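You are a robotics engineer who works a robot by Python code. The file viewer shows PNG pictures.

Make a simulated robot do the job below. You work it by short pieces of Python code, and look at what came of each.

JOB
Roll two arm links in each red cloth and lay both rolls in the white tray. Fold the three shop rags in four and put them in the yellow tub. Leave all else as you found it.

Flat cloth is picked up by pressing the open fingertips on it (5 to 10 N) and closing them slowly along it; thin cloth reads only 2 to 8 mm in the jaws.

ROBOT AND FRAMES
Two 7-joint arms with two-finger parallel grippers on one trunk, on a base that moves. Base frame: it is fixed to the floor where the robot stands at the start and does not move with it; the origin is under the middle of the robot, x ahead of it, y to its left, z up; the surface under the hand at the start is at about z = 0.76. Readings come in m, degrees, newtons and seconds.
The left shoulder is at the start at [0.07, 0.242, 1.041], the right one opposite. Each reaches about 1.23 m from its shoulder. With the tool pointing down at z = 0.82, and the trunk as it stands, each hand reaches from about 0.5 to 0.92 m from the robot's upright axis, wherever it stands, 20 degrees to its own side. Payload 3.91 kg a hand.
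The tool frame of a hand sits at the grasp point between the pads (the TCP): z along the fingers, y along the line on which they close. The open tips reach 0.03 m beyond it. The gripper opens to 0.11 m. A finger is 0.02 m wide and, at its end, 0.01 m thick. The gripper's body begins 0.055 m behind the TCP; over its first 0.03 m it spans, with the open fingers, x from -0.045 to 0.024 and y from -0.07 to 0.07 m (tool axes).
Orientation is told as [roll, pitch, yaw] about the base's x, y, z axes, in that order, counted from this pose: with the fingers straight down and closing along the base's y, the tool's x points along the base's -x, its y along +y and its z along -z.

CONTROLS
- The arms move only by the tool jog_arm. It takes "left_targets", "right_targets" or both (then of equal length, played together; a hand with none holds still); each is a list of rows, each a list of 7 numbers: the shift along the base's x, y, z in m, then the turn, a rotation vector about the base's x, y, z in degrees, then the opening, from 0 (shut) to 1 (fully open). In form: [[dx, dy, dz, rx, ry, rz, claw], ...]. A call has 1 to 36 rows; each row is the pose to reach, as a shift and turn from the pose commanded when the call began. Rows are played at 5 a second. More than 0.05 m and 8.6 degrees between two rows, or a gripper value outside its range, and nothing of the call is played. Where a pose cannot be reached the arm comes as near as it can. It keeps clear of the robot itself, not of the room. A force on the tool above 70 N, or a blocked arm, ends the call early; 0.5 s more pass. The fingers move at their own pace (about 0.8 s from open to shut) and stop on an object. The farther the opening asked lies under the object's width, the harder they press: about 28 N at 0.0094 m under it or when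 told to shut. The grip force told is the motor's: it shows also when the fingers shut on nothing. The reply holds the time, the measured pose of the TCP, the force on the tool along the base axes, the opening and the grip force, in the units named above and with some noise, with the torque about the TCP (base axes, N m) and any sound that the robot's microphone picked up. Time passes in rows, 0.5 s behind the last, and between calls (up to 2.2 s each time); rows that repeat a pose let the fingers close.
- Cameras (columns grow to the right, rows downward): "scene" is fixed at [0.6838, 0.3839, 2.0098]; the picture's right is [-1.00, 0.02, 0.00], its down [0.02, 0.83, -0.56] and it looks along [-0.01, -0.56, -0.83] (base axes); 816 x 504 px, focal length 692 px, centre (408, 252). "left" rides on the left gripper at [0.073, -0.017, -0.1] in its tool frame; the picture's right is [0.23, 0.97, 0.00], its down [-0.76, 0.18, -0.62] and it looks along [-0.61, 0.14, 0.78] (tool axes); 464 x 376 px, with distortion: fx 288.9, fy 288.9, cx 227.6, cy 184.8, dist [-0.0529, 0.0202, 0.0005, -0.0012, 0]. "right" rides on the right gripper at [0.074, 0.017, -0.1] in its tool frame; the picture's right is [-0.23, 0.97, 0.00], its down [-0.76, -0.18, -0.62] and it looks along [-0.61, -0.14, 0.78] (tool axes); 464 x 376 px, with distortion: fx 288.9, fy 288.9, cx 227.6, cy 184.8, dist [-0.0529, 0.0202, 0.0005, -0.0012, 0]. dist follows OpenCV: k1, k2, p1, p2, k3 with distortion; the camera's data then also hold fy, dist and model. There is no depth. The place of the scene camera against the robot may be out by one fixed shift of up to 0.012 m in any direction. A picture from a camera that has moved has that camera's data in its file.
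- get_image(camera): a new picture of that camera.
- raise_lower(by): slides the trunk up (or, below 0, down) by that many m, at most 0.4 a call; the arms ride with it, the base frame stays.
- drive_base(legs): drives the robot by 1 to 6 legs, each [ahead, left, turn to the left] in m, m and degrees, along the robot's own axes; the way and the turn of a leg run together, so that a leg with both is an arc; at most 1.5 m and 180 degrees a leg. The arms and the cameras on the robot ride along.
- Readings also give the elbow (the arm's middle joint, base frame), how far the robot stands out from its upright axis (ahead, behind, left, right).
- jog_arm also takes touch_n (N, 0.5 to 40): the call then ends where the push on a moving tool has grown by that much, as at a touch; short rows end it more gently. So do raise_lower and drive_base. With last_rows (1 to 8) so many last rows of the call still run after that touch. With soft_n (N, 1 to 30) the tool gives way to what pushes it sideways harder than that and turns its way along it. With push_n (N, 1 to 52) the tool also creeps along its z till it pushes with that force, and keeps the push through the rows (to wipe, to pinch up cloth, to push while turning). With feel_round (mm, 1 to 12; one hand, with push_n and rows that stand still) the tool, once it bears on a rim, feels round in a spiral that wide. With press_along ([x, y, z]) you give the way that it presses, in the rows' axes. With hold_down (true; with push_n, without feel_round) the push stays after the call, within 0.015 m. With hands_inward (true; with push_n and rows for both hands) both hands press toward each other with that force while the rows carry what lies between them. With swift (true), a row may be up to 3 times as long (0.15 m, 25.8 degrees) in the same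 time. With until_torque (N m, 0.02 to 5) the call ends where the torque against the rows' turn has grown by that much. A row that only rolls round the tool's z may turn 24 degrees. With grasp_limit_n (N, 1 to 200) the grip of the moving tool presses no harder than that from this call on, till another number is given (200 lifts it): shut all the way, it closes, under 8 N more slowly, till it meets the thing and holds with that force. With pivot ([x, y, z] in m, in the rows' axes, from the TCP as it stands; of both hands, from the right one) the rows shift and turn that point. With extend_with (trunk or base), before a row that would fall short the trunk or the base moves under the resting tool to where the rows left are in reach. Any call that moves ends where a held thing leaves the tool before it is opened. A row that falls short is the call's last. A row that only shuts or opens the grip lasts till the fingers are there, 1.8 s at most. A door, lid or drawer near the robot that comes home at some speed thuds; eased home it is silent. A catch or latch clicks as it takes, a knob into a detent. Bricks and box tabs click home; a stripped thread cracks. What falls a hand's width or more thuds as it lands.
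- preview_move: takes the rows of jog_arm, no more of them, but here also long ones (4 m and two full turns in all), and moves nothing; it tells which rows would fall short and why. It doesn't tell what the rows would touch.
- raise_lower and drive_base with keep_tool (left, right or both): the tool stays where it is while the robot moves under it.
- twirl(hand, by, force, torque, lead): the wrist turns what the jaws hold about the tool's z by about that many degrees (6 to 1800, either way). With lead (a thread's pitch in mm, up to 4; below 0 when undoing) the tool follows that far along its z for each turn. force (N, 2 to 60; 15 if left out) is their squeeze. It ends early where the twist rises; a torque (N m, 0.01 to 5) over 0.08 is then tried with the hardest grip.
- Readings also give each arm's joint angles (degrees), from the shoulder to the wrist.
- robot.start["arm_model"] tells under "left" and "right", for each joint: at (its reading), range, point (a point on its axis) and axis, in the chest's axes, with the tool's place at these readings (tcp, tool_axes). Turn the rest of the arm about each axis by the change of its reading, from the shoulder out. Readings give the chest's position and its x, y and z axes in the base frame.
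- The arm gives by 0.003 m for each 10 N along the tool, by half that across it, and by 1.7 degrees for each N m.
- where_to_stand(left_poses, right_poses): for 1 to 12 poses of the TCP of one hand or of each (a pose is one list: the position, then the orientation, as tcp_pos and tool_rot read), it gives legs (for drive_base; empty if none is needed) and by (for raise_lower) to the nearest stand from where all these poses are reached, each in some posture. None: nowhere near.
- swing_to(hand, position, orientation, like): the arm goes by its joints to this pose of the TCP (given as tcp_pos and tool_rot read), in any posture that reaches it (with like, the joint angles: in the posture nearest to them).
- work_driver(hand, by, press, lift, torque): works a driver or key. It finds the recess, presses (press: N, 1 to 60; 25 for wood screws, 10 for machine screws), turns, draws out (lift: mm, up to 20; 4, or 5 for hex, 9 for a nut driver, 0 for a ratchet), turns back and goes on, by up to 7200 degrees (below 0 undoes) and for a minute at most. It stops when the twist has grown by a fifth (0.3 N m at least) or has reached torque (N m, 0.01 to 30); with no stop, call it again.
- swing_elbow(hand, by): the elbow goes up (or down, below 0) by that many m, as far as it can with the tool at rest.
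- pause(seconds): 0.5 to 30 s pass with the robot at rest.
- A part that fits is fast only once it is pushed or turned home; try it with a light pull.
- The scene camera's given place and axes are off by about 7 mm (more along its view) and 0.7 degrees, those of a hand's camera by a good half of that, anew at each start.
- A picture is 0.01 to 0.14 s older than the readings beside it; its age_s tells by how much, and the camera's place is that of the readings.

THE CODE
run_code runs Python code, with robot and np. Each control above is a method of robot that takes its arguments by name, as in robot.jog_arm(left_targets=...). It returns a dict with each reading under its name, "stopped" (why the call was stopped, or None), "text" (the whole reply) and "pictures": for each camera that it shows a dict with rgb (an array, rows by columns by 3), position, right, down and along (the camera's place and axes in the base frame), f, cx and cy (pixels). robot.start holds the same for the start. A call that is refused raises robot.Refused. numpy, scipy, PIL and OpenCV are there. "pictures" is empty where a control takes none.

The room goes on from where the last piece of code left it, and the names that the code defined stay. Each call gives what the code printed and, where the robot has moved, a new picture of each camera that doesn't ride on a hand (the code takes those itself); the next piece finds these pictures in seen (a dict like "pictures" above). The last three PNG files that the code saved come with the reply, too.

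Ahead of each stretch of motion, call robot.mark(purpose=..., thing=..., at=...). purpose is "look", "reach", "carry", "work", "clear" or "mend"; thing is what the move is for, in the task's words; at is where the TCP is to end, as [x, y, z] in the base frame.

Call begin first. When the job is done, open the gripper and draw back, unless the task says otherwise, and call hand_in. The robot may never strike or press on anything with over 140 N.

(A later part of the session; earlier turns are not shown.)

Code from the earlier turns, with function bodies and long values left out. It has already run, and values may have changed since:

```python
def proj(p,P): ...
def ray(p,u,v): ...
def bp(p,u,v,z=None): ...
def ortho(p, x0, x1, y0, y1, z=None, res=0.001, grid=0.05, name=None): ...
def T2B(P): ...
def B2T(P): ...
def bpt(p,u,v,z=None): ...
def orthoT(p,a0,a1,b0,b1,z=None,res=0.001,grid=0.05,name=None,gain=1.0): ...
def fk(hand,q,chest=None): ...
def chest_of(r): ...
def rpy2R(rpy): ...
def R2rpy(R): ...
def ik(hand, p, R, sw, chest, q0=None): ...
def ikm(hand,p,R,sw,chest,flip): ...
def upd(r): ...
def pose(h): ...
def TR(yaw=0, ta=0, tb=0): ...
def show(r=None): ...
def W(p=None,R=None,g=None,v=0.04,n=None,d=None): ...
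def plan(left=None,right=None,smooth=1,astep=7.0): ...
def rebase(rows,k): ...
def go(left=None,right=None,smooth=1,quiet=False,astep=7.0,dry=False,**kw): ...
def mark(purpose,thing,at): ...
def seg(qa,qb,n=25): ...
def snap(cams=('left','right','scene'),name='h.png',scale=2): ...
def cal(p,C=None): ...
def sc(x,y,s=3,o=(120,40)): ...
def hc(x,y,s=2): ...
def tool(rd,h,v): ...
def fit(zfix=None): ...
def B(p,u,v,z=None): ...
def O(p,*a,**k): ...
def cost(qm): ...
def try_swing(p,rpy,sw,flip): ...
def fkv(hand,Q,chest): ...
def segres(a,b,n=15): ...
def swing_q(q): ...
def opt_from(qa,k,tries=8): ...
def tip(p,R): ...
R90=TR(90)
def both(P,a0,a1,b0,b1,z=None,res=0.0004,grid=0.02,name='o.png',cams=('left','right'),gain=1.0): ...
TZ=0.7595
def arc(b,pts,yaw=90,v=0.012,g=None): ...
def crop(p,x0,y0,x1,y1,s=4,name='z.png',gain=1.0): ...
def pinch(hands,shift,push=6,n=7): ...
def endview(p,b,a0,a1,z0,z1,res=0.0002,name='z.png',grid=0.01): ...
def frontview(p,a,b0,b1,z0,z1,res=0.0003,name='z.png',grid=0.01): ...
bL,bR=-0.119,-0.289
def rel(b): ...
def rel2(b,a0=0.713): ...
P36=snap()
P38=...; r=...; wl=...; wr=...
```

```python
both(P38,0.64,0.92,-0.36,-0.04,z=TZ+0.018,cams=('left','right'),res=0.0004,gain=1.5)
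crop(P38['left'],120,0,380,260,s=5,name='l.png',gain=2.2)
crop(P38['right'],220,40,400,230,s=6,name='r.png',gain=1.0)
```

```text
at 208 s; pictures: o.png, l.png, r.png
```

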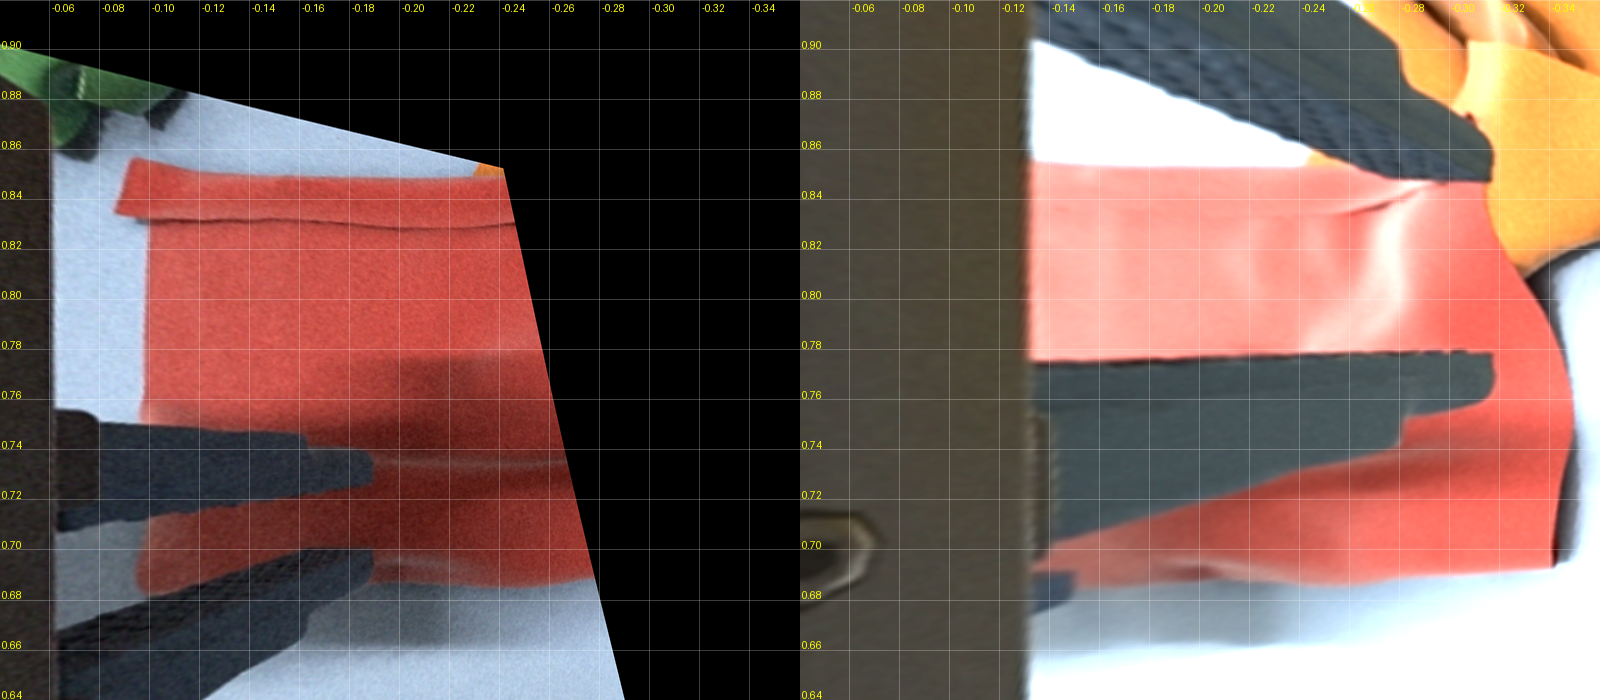

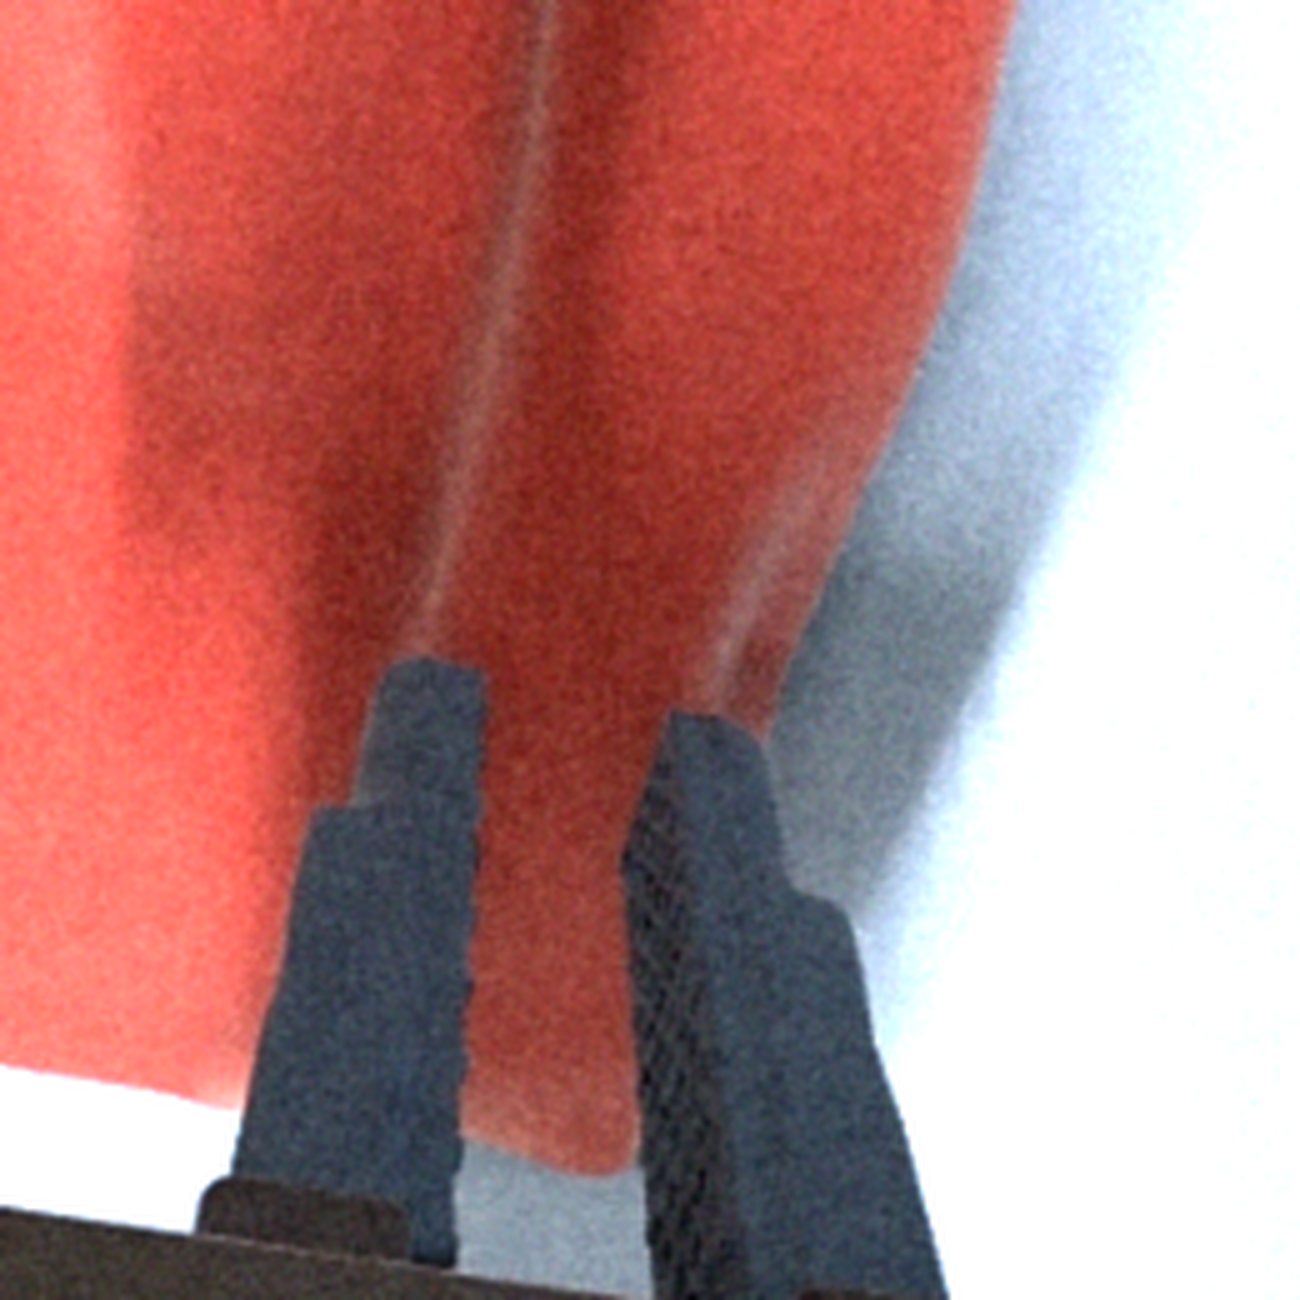

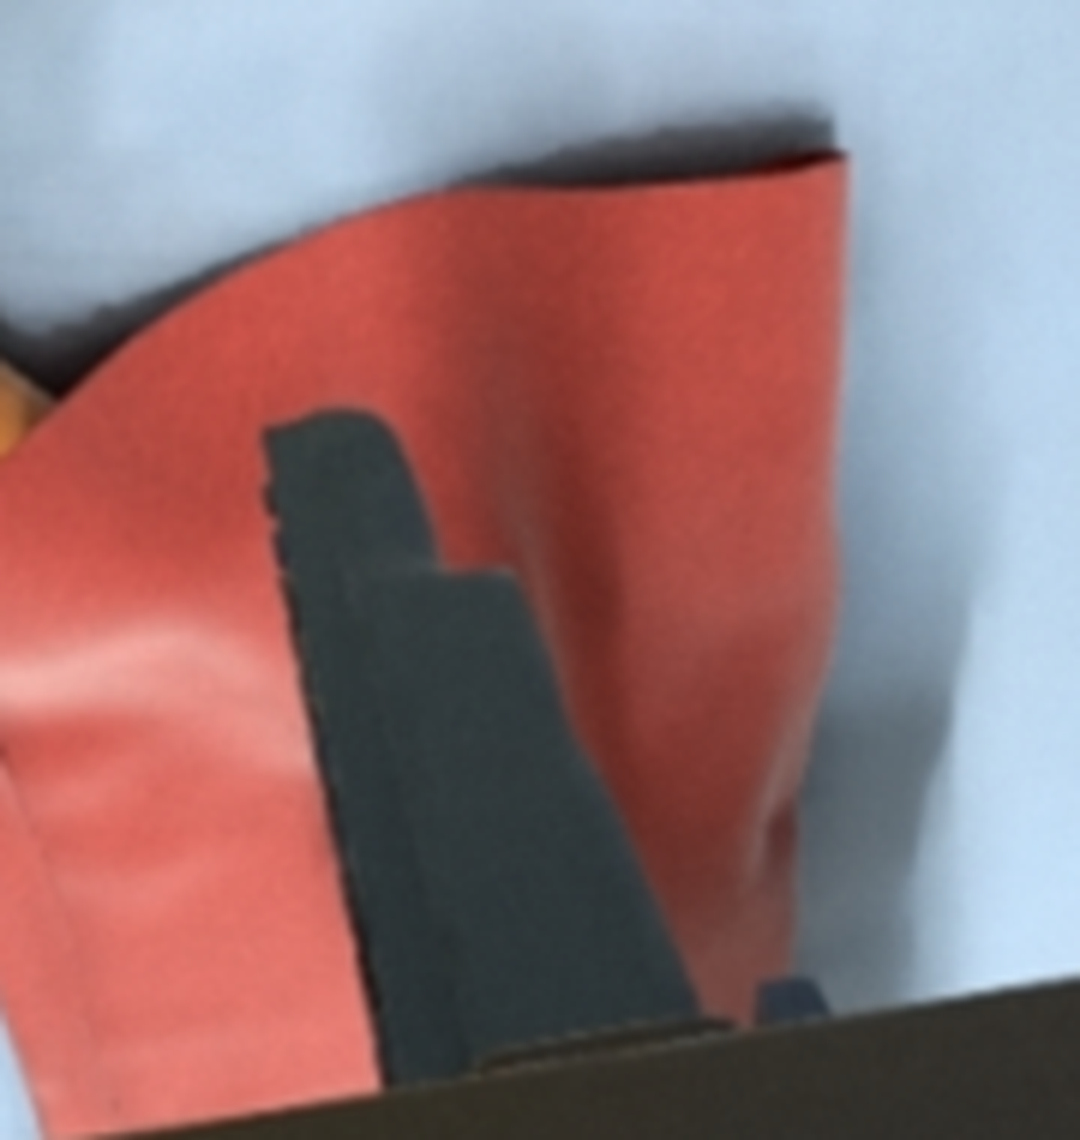

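```python
mark('mend','roll',[0.712,-0.2045,0.7925])
r=go(left=[W([0.712,-0.2045,0.83],R90,0.064,n=4),W([0.712,-0.2045,0.80],v=0.01),W([0.712,-0.2045,0.7925],v=0.004),W(n=1),W(g=0.018,n=7),W(n=2)])
P39=snap(name='h0.png')
if 0.03<r['left_grip_width']<0.042:
    mark('work','roll',[0.72,-0.2045,0.85])
    r=go(left=[W([0.713,-0.2045,0.81],v=0.006),W([0.72,-0.2045,0.85],v=0.014)])
    P40=snap()
```

```text
t 213.4 stopped: None | sound: []
  L [0.711, -0.2046, 0.7932] rpy [ 0.1  0.1 90. ] F [-3.   0.3  2.2] w 0.0356 gf 20.4 el [0.58 0.28 1.05] q [  75   -6  -93   74 -104   84  -10]
  R [0.8005, -0.3901, 0.9201] rpy [ 0.5 -9.9 90.3] F [ 0.1 -0.1 -0.3] w 0.0333 gf 0.1 el [ 0.32 -0.58  1.1 ] q [ 67  64 -66  90  89 -89 -67]
t 215.3 stopped: None | sound: []
  L [0.7209, -0.2046, 0.8495] rpy [ 0.3  0.  90. ] F [-0.2  0.  -1.2] w 0.0347 gf 24.6 el [0.59 0.29 1.08] q [  78   -5  -91   75 -102   87  -10]
  R [0.8004, -0.3902, 0.9202] rpy [ 0.5 -9.9 90.3] F [ 0.2 -0.  -0.3] w 0.0333 gf 0.1 el [ 0.32 -0.58  1.1 ] q [ 67  64 -66  90  89 -89 -67]
at 216 s; pictures: scene, h0.png, h.png
```

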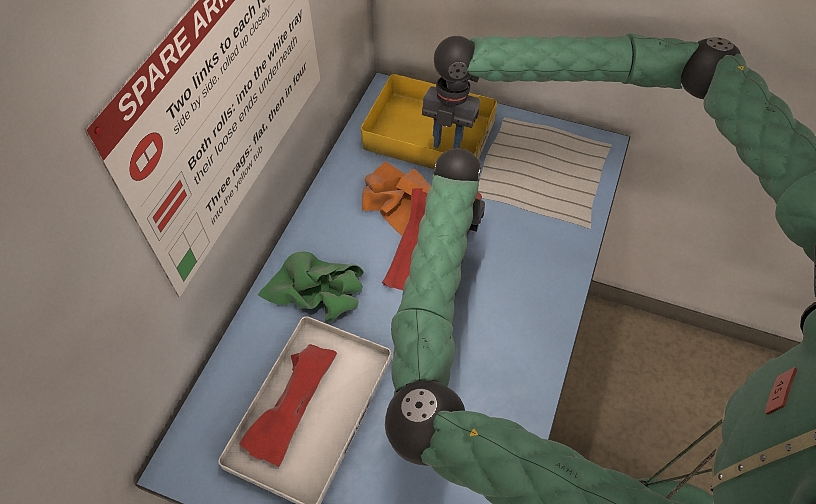

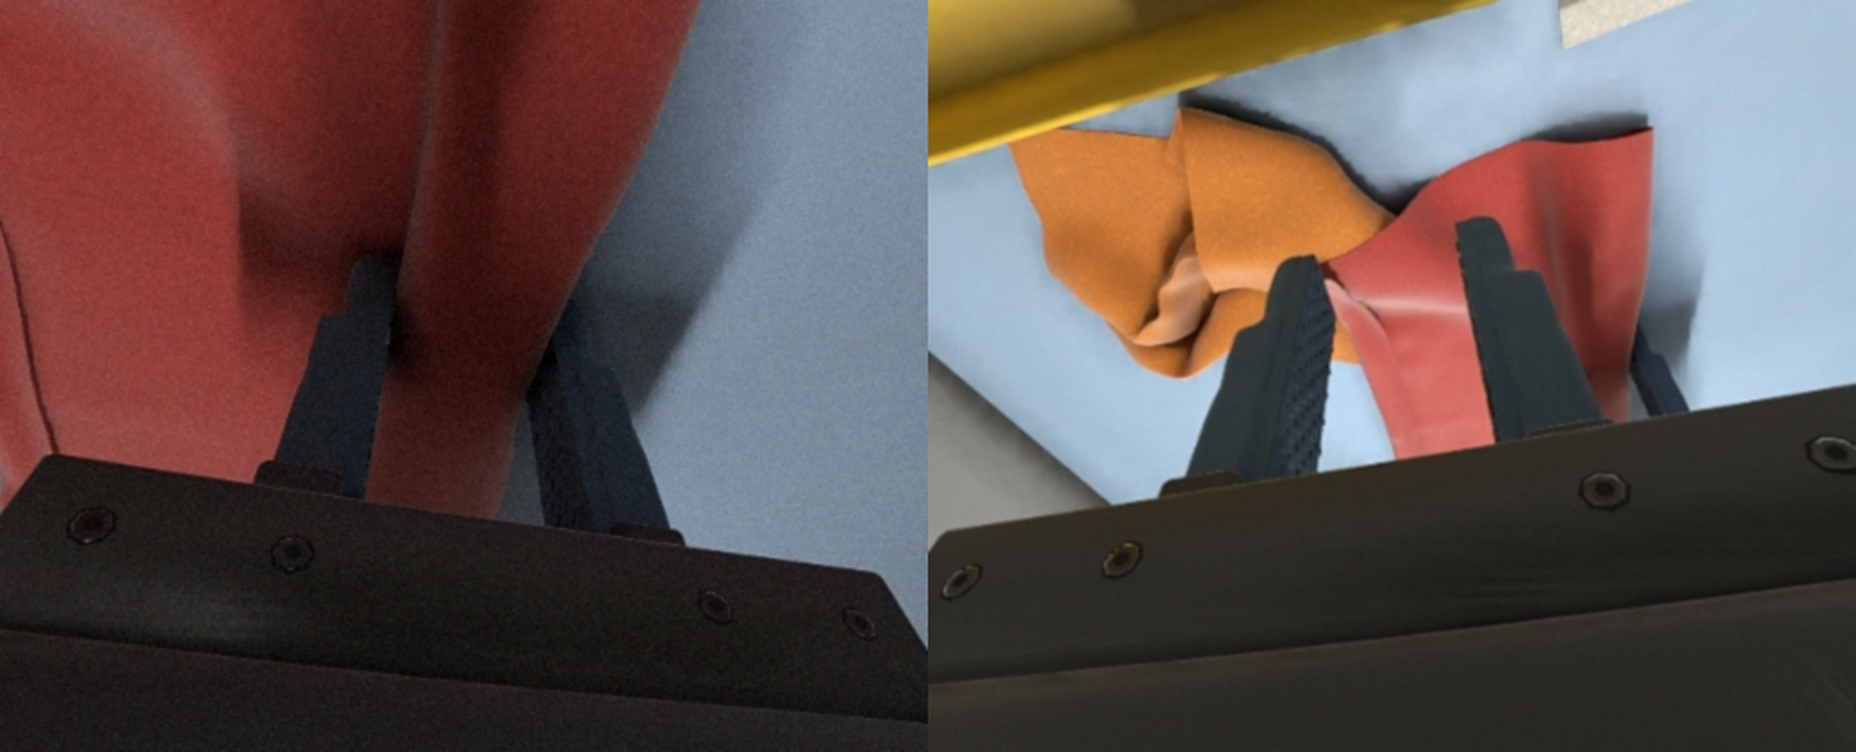

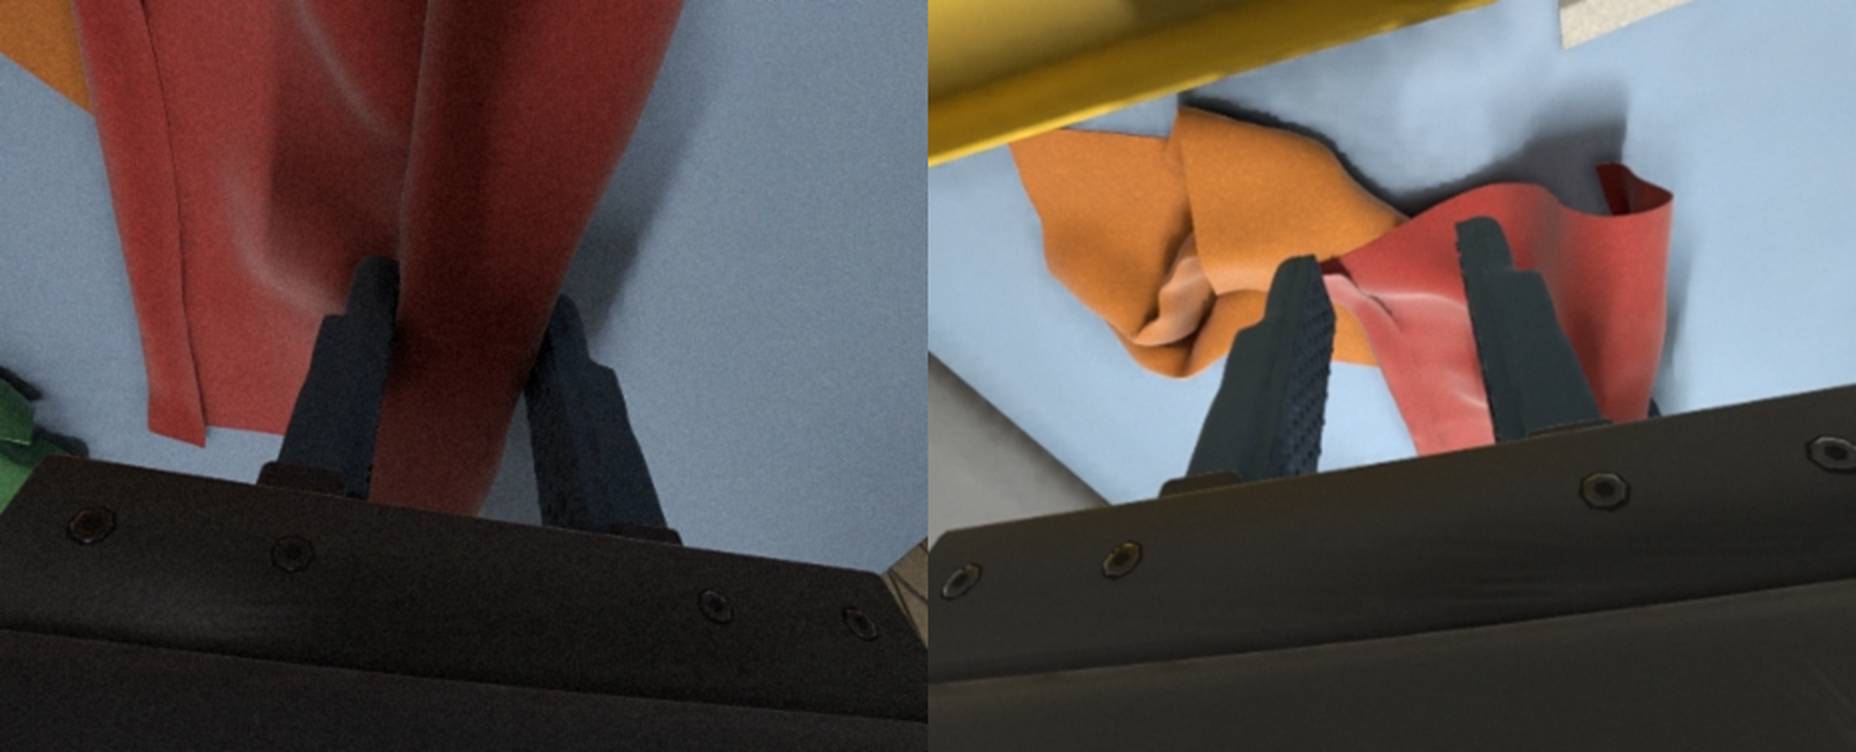

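```python
mark('work','roll',[0.49,-0.05,0.975])
wl=[W([0.72,-0.195,0.93],v=0.022),W([0.66,-0.15,0.985],TR(90,-8),v=0.022),W([0.54,-0.07,0.985],TR(90,-22),v=0.022),W([0.49,-0.05,0.975],TR(90,-30),v=0.012)]
wr=[W(),W([0.76,-0.38,0.93]),W([0.64,-0.345,0.94],TR(90,0,20),0.08),W([0.58,-0.33,0.93],TR(90,0,30),0.11)]
go(left=wl,right=wr,dry=True)
r=go(left=wl,right=wr)
P41=snap()
crop(P41['scene'],420,150,660,370)
```

```text
22 rows; every row is in reach
t 220.6 stopped: None | sound: []
  L [0.4905, -0.0495, 0.9751] rpy [29.8  0.  89.9] F [-0.2 -0.1 -0.4] w 0.0347 gf 24.2 el [0.59 0.45 1.05] q [ 74  12 -79 110 -73  98  10]
  R [0.58, -0.33, 0.9303] rpy [ -0.1 -29.8  89.9] F [0.6 0.4 0. ] w 0.1099 gf 0.1 el [ 0.13 -0.65  1.17] q [ 53  87 -62 119 110 -68 -65]
at 221 s; pictures: scene, h.png, z.png
```

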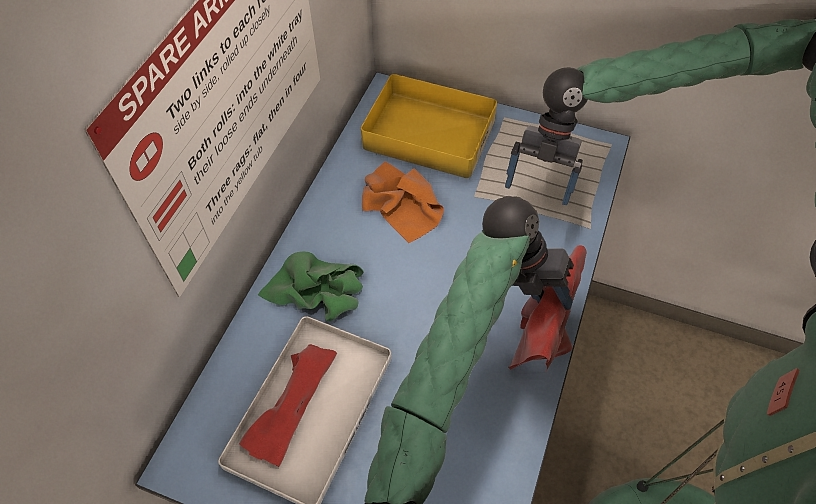

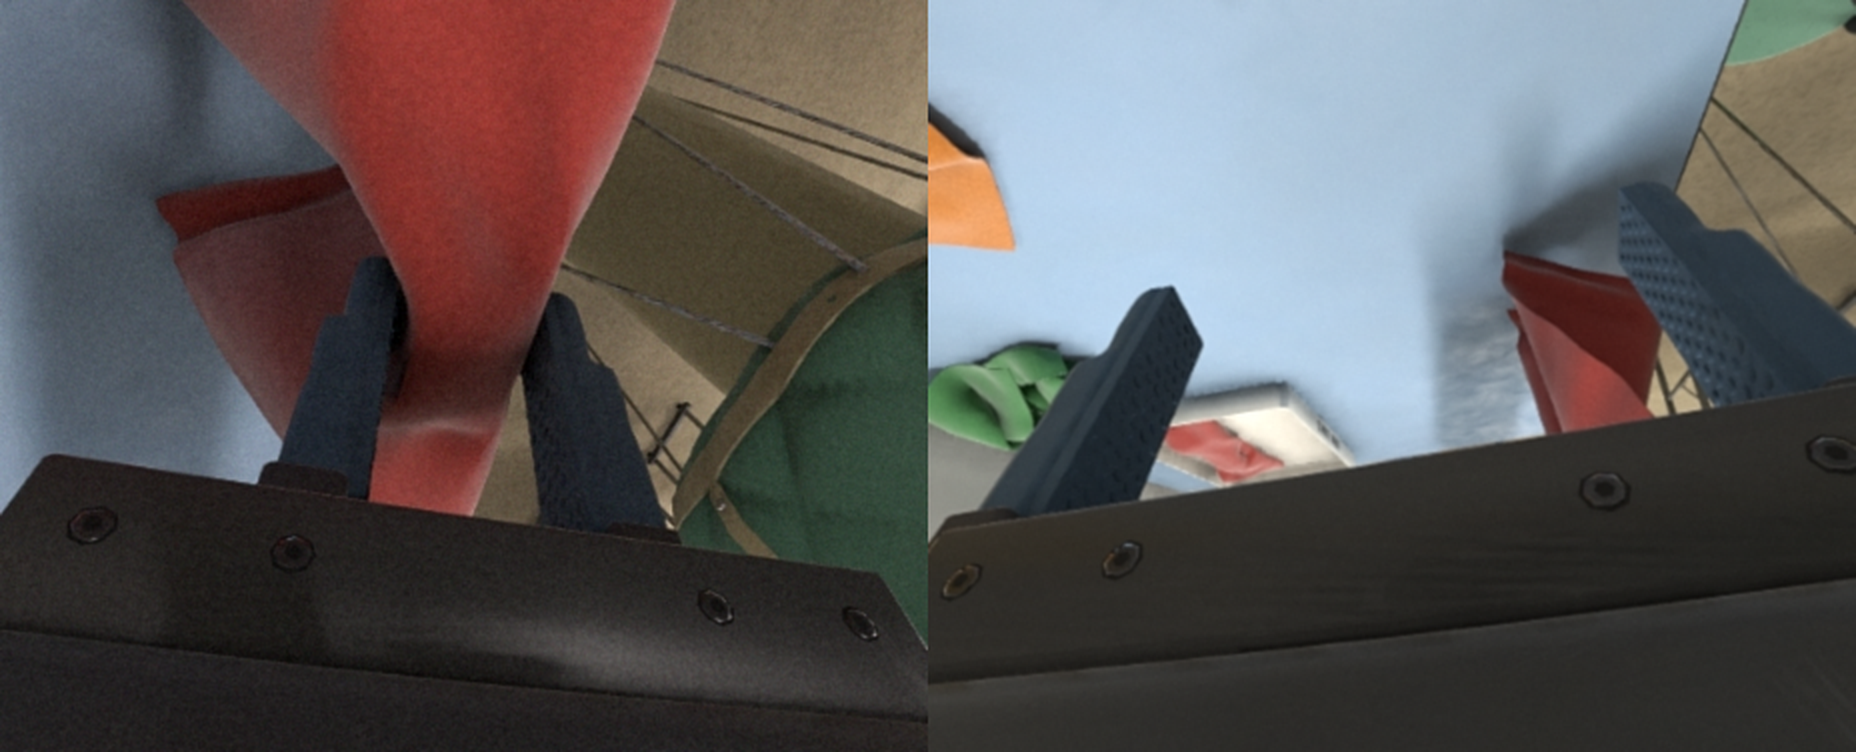

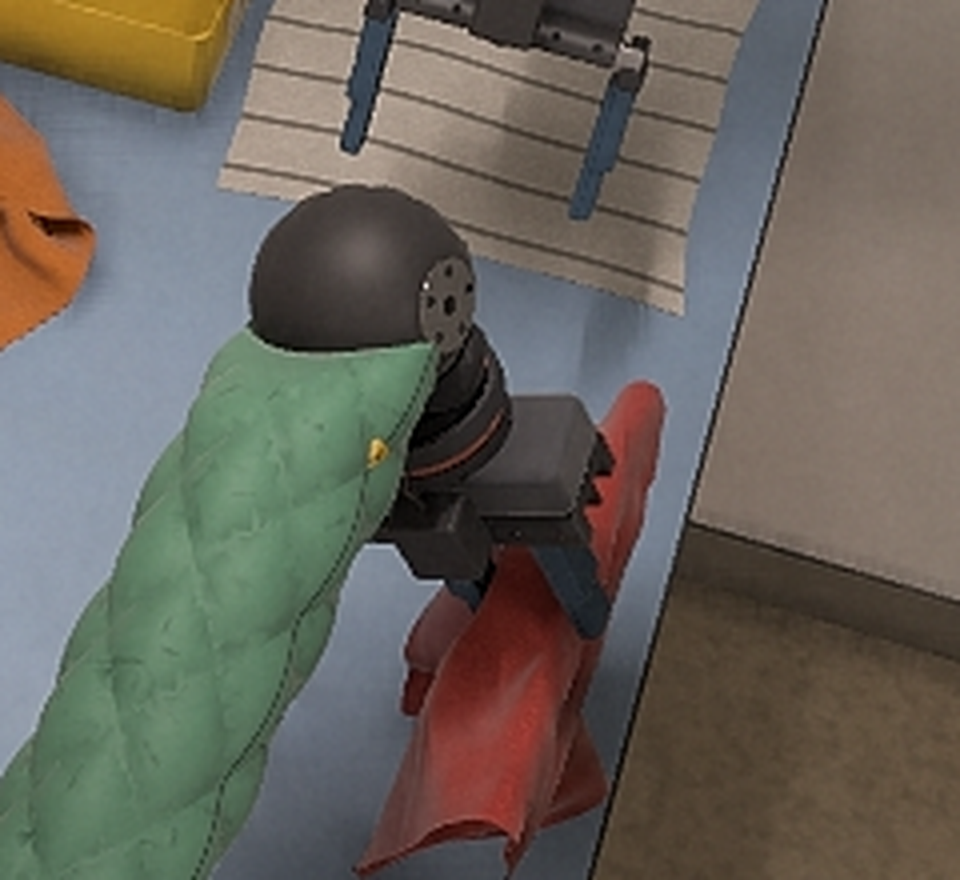

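```python
mark('work','roll',[0.65,-0.05,0.85])
wl=[W([0.525,-0.05,0.95],TR(90,-33),v=0.015),W([0.585,-0.05,0.90],TR(90,-37),v=0.018),W([0.65,-0.05,0.85],TR(90,-42),v=0.018)]
go(left=wl,dry=True)
r=go(left=wl)
P42=snap()
crop(P42['scene'],380,200,620,420)
crop(P42['right'],140,60,400,260,s=6,name='r.png')
```

```text
14 rows; every row is in reach
t 224.4 stopped: None | sound: []
  L [0.6498, -0.0501, 0.8496] rpy [41.9 -0.1 90.1] F [ 0.1 -0.1 -0.4] w 0.0347 gf 24.0 el [0.58 0.42 1.02] q [ 71   8 -85  81 -69 101 -14]
  R [0.58, -0.3298, 0.9307] rpy [ -0.1 -29.8  89.9] F [0.3 0.4 0. ] w 0.1099 gf 0.0 el [ 0.13 -0.65  1.17] q [ 53  87 -62 119 110 -68 -65]
at 225 s; pictures: scene, h.png, z.png, r.png
```

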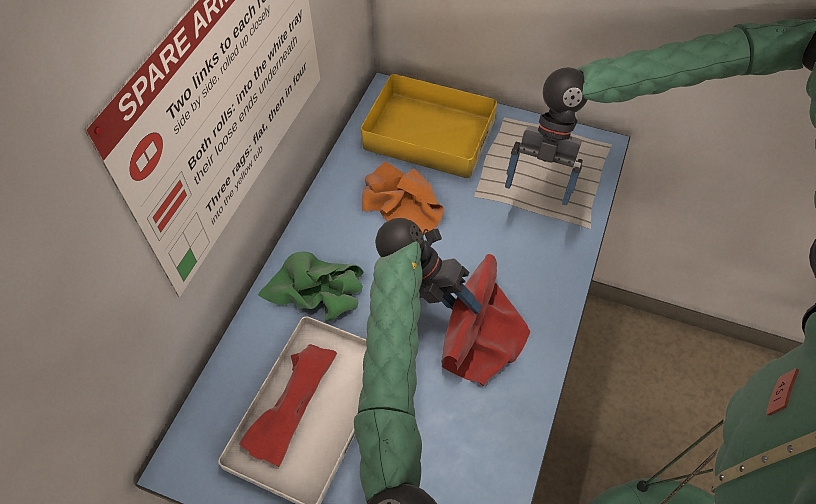

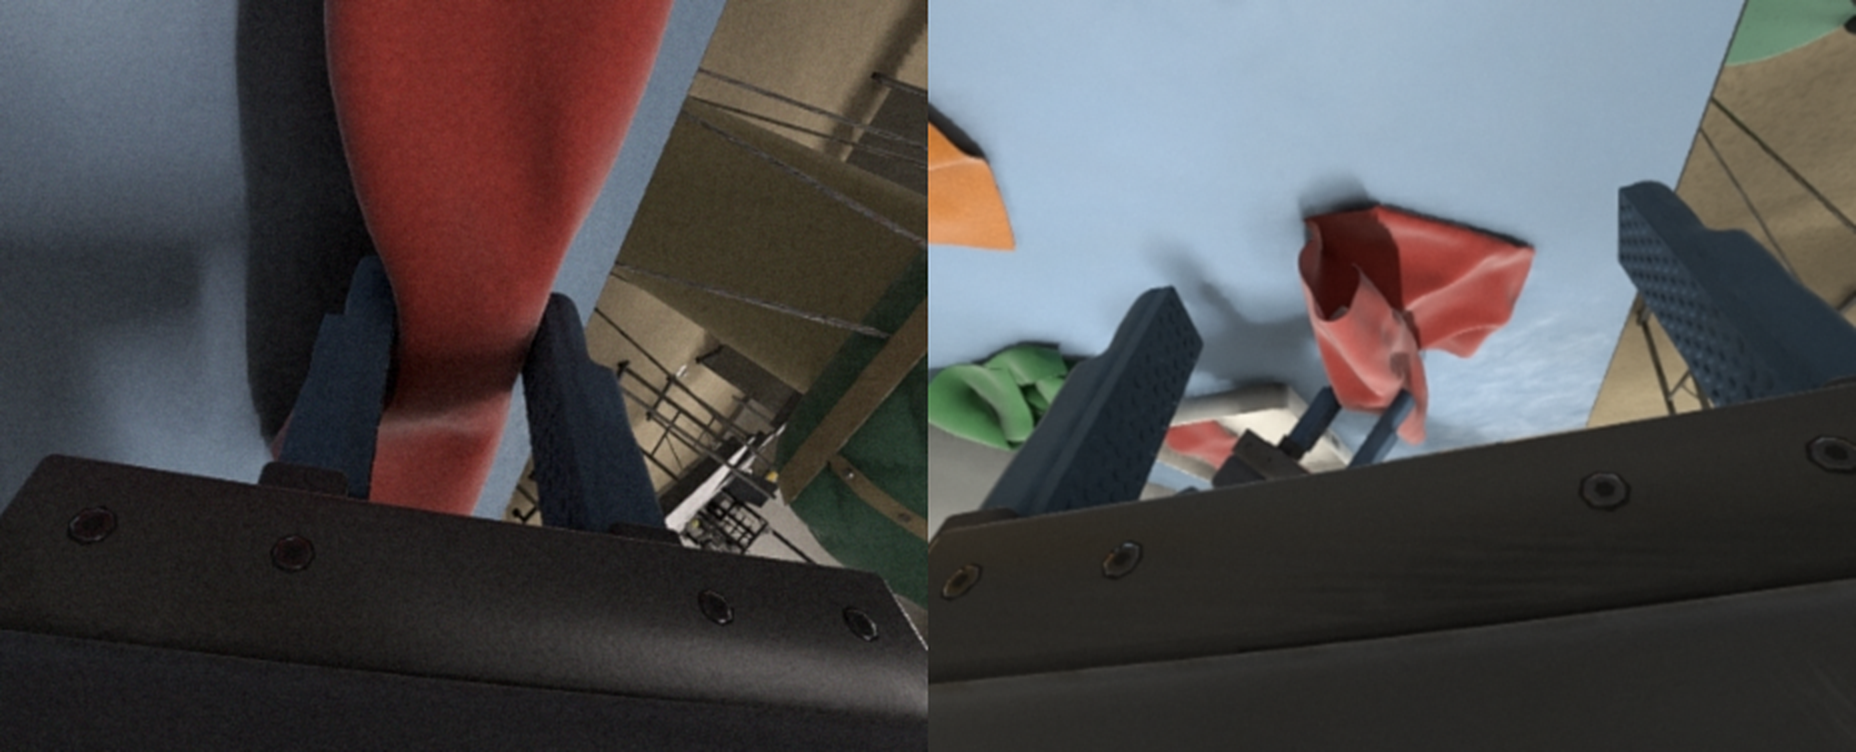

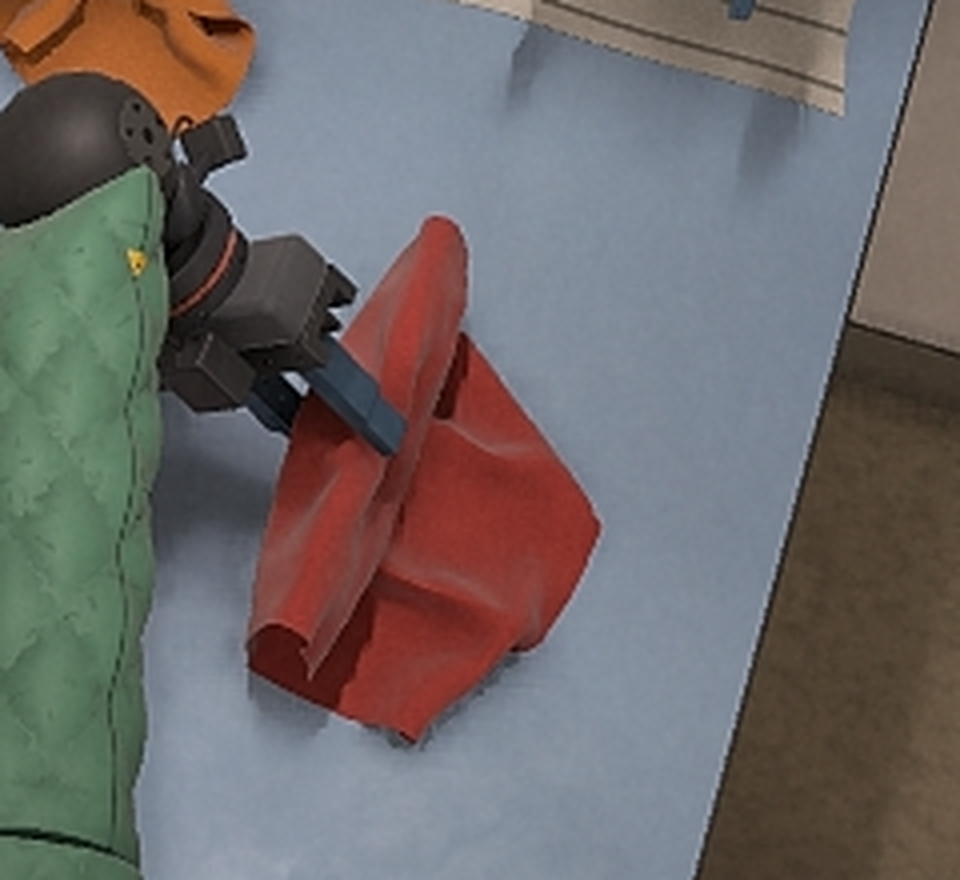

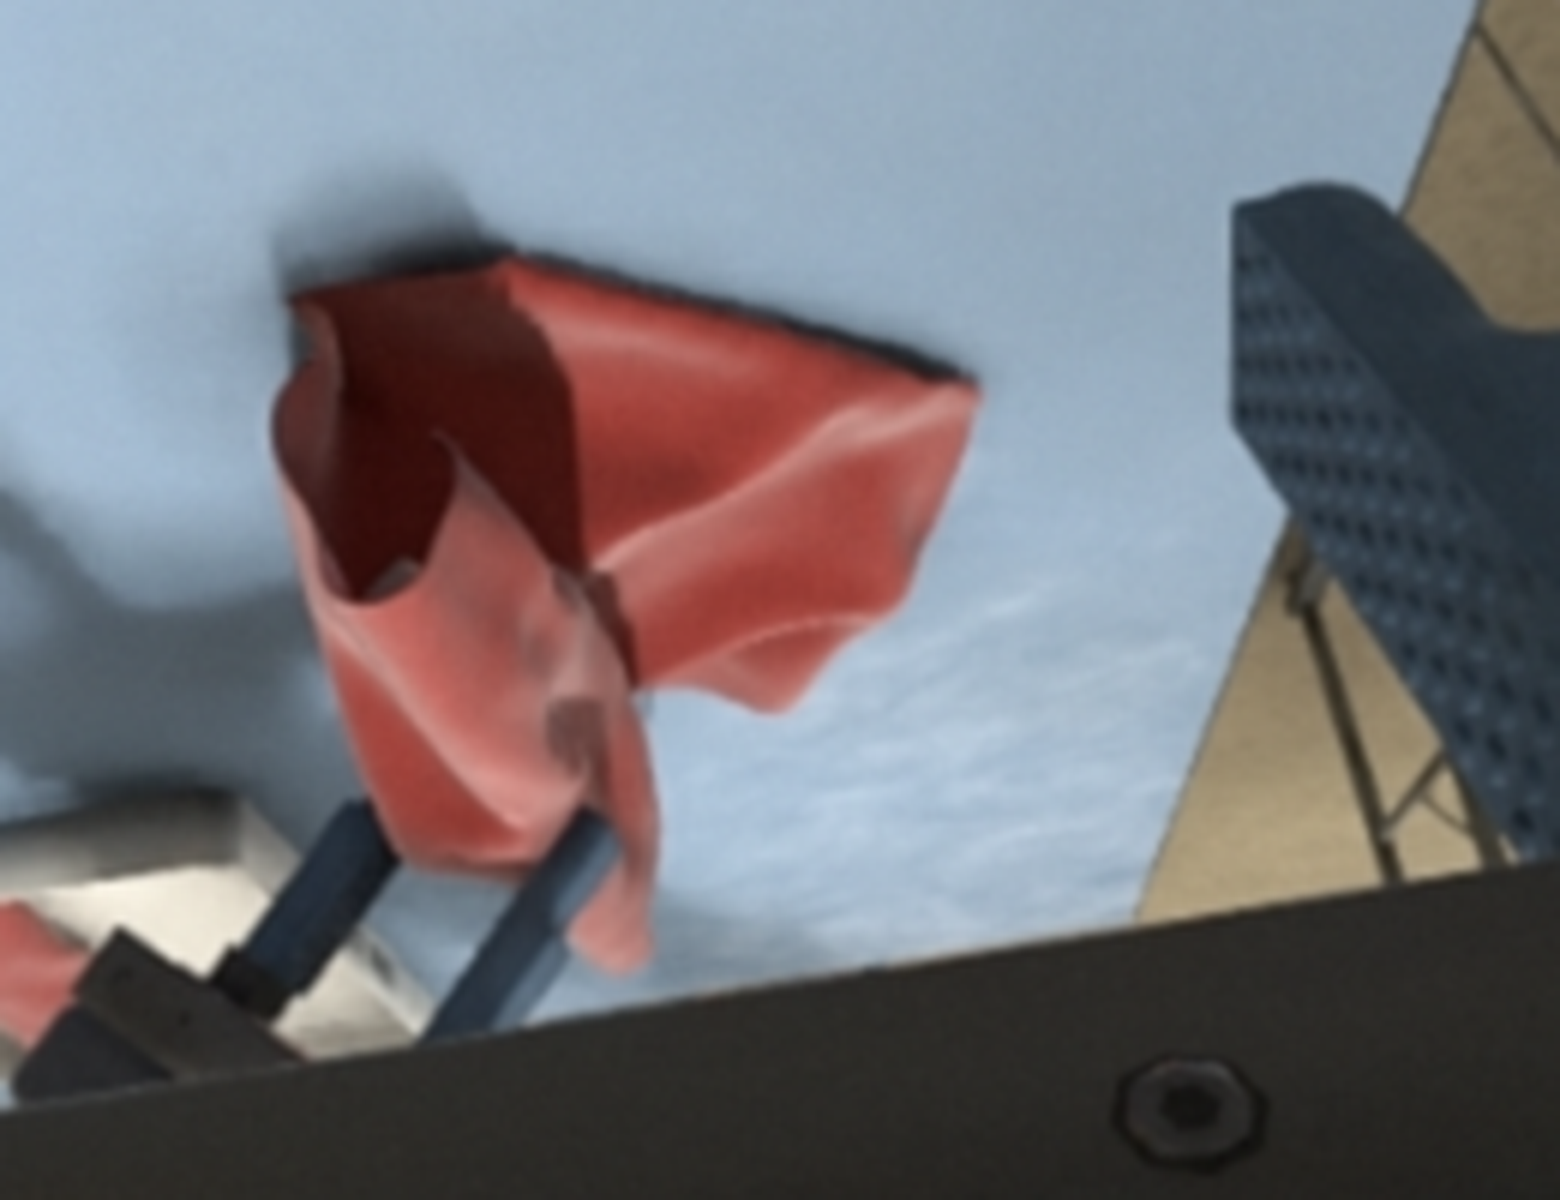

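```python
both(P42,0.42,0.72,-0.22,0.12,z=TZ+0.004,cams=('scene','right'),res=0.0004,gain=1.2)
endview(P42['right'],-0.18,0.54,0.72,-0.01,0.13)
```

```text
at 225 s; pictures: o.png, z.png
```

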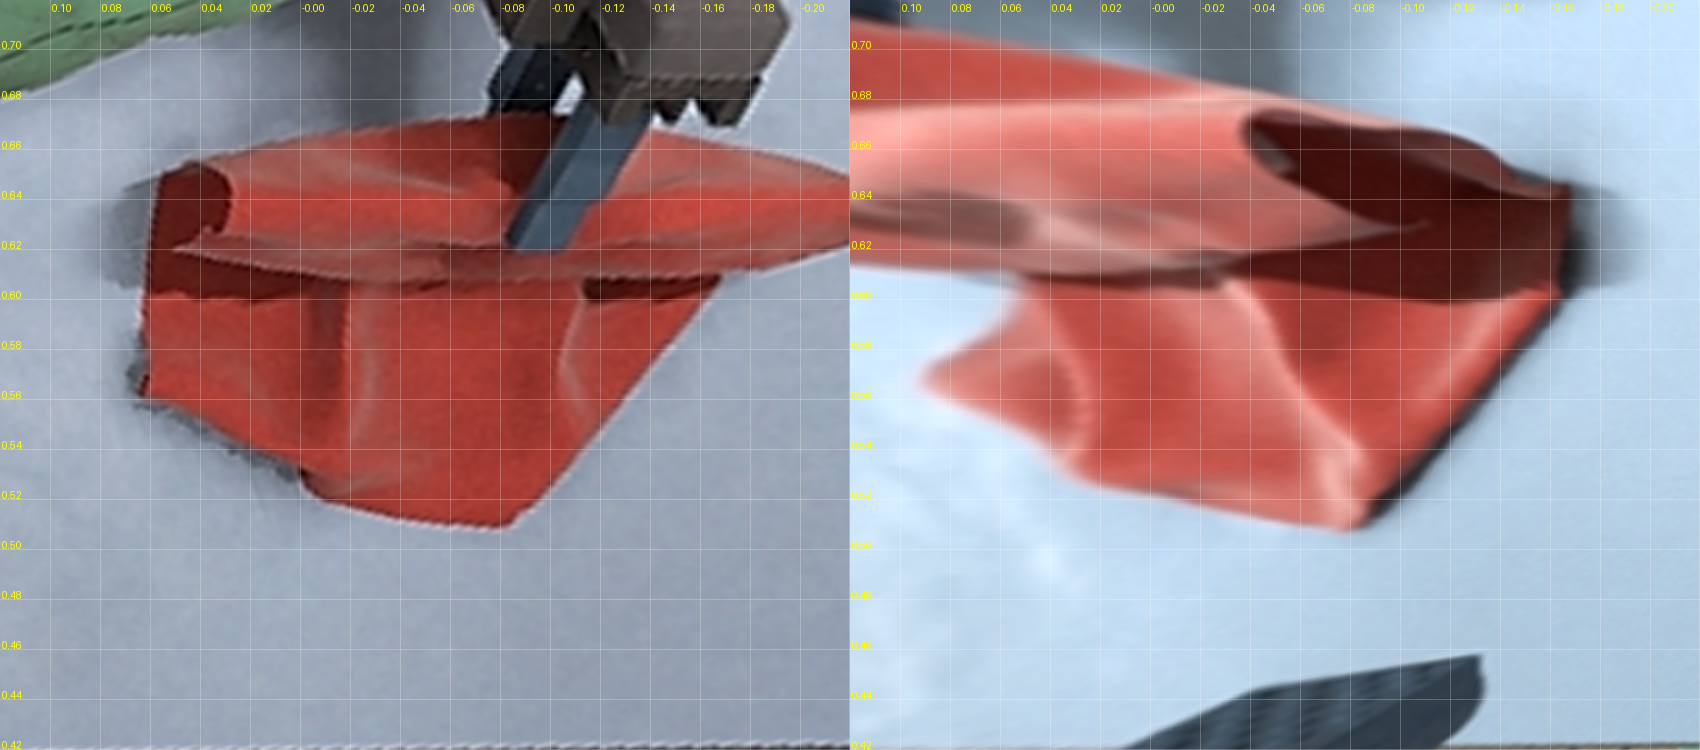

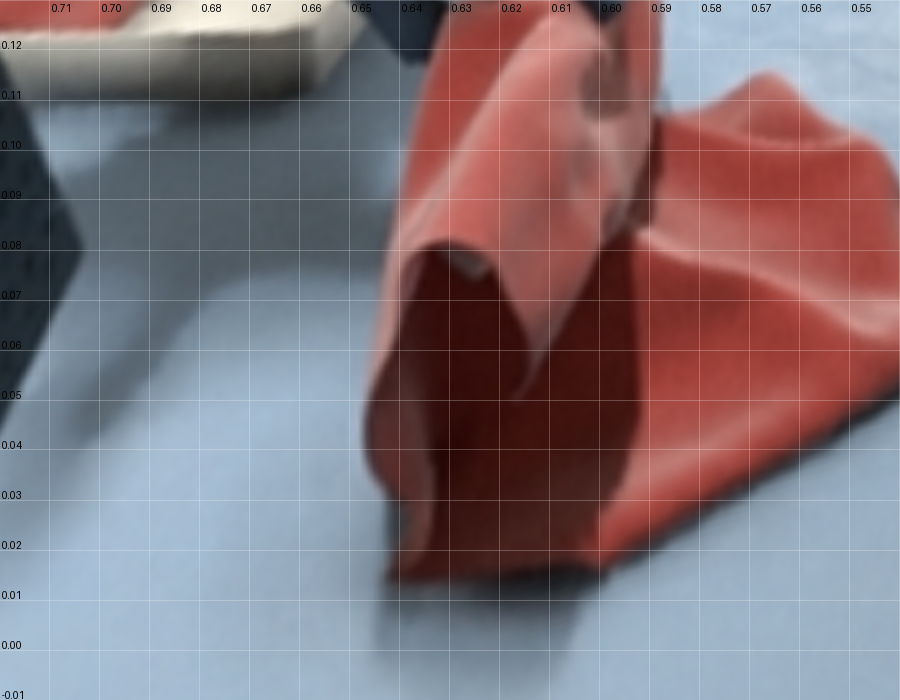

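```python
Rt=TR(90,-40)
mark('mend','roll',[0.375,-0.05,0.905])
wl=[W([0.60,-0.05,0.915],Rt,v=0.022),W([0.53,-0.05,0.985],v=0.022),W([0.45,-0.05,1.0],v=0.022),W([0.378,-0.05,0.99],v=0.018),W([0.372,-0.05,0.905],v=0.018)]
go(left=wl,dry=True)
r=go(left=wl)
P43=snap(name='h0.png')
crop(P43['scene'],460,200,700,420,name='z0.png')
```

```text
24 rows; every row is in reach
t 229.8 stopped: None | sound: []
  L [0.3717, -0.0499, 0.9053] rpy [40.1 -0.1 90.1] F [-0.1 -0.3 -0.1] w 0.0347 gf 23.6 el [0.57 0.45 1.  ] q [ 68  11 -87 117 -71  88  16]
  R [0.5801, -0.3299, 0.9306] rpy [ -0.1 -29.8  89.9] F [0.6 0.4 0. ] w 0.1099 gf 0.0 el [ 0.13 -0.65  1.17] q [ 53  87 -62 118 110 -68 -65]
at 230 s; pictures: scene, h0.png, z0.png
```

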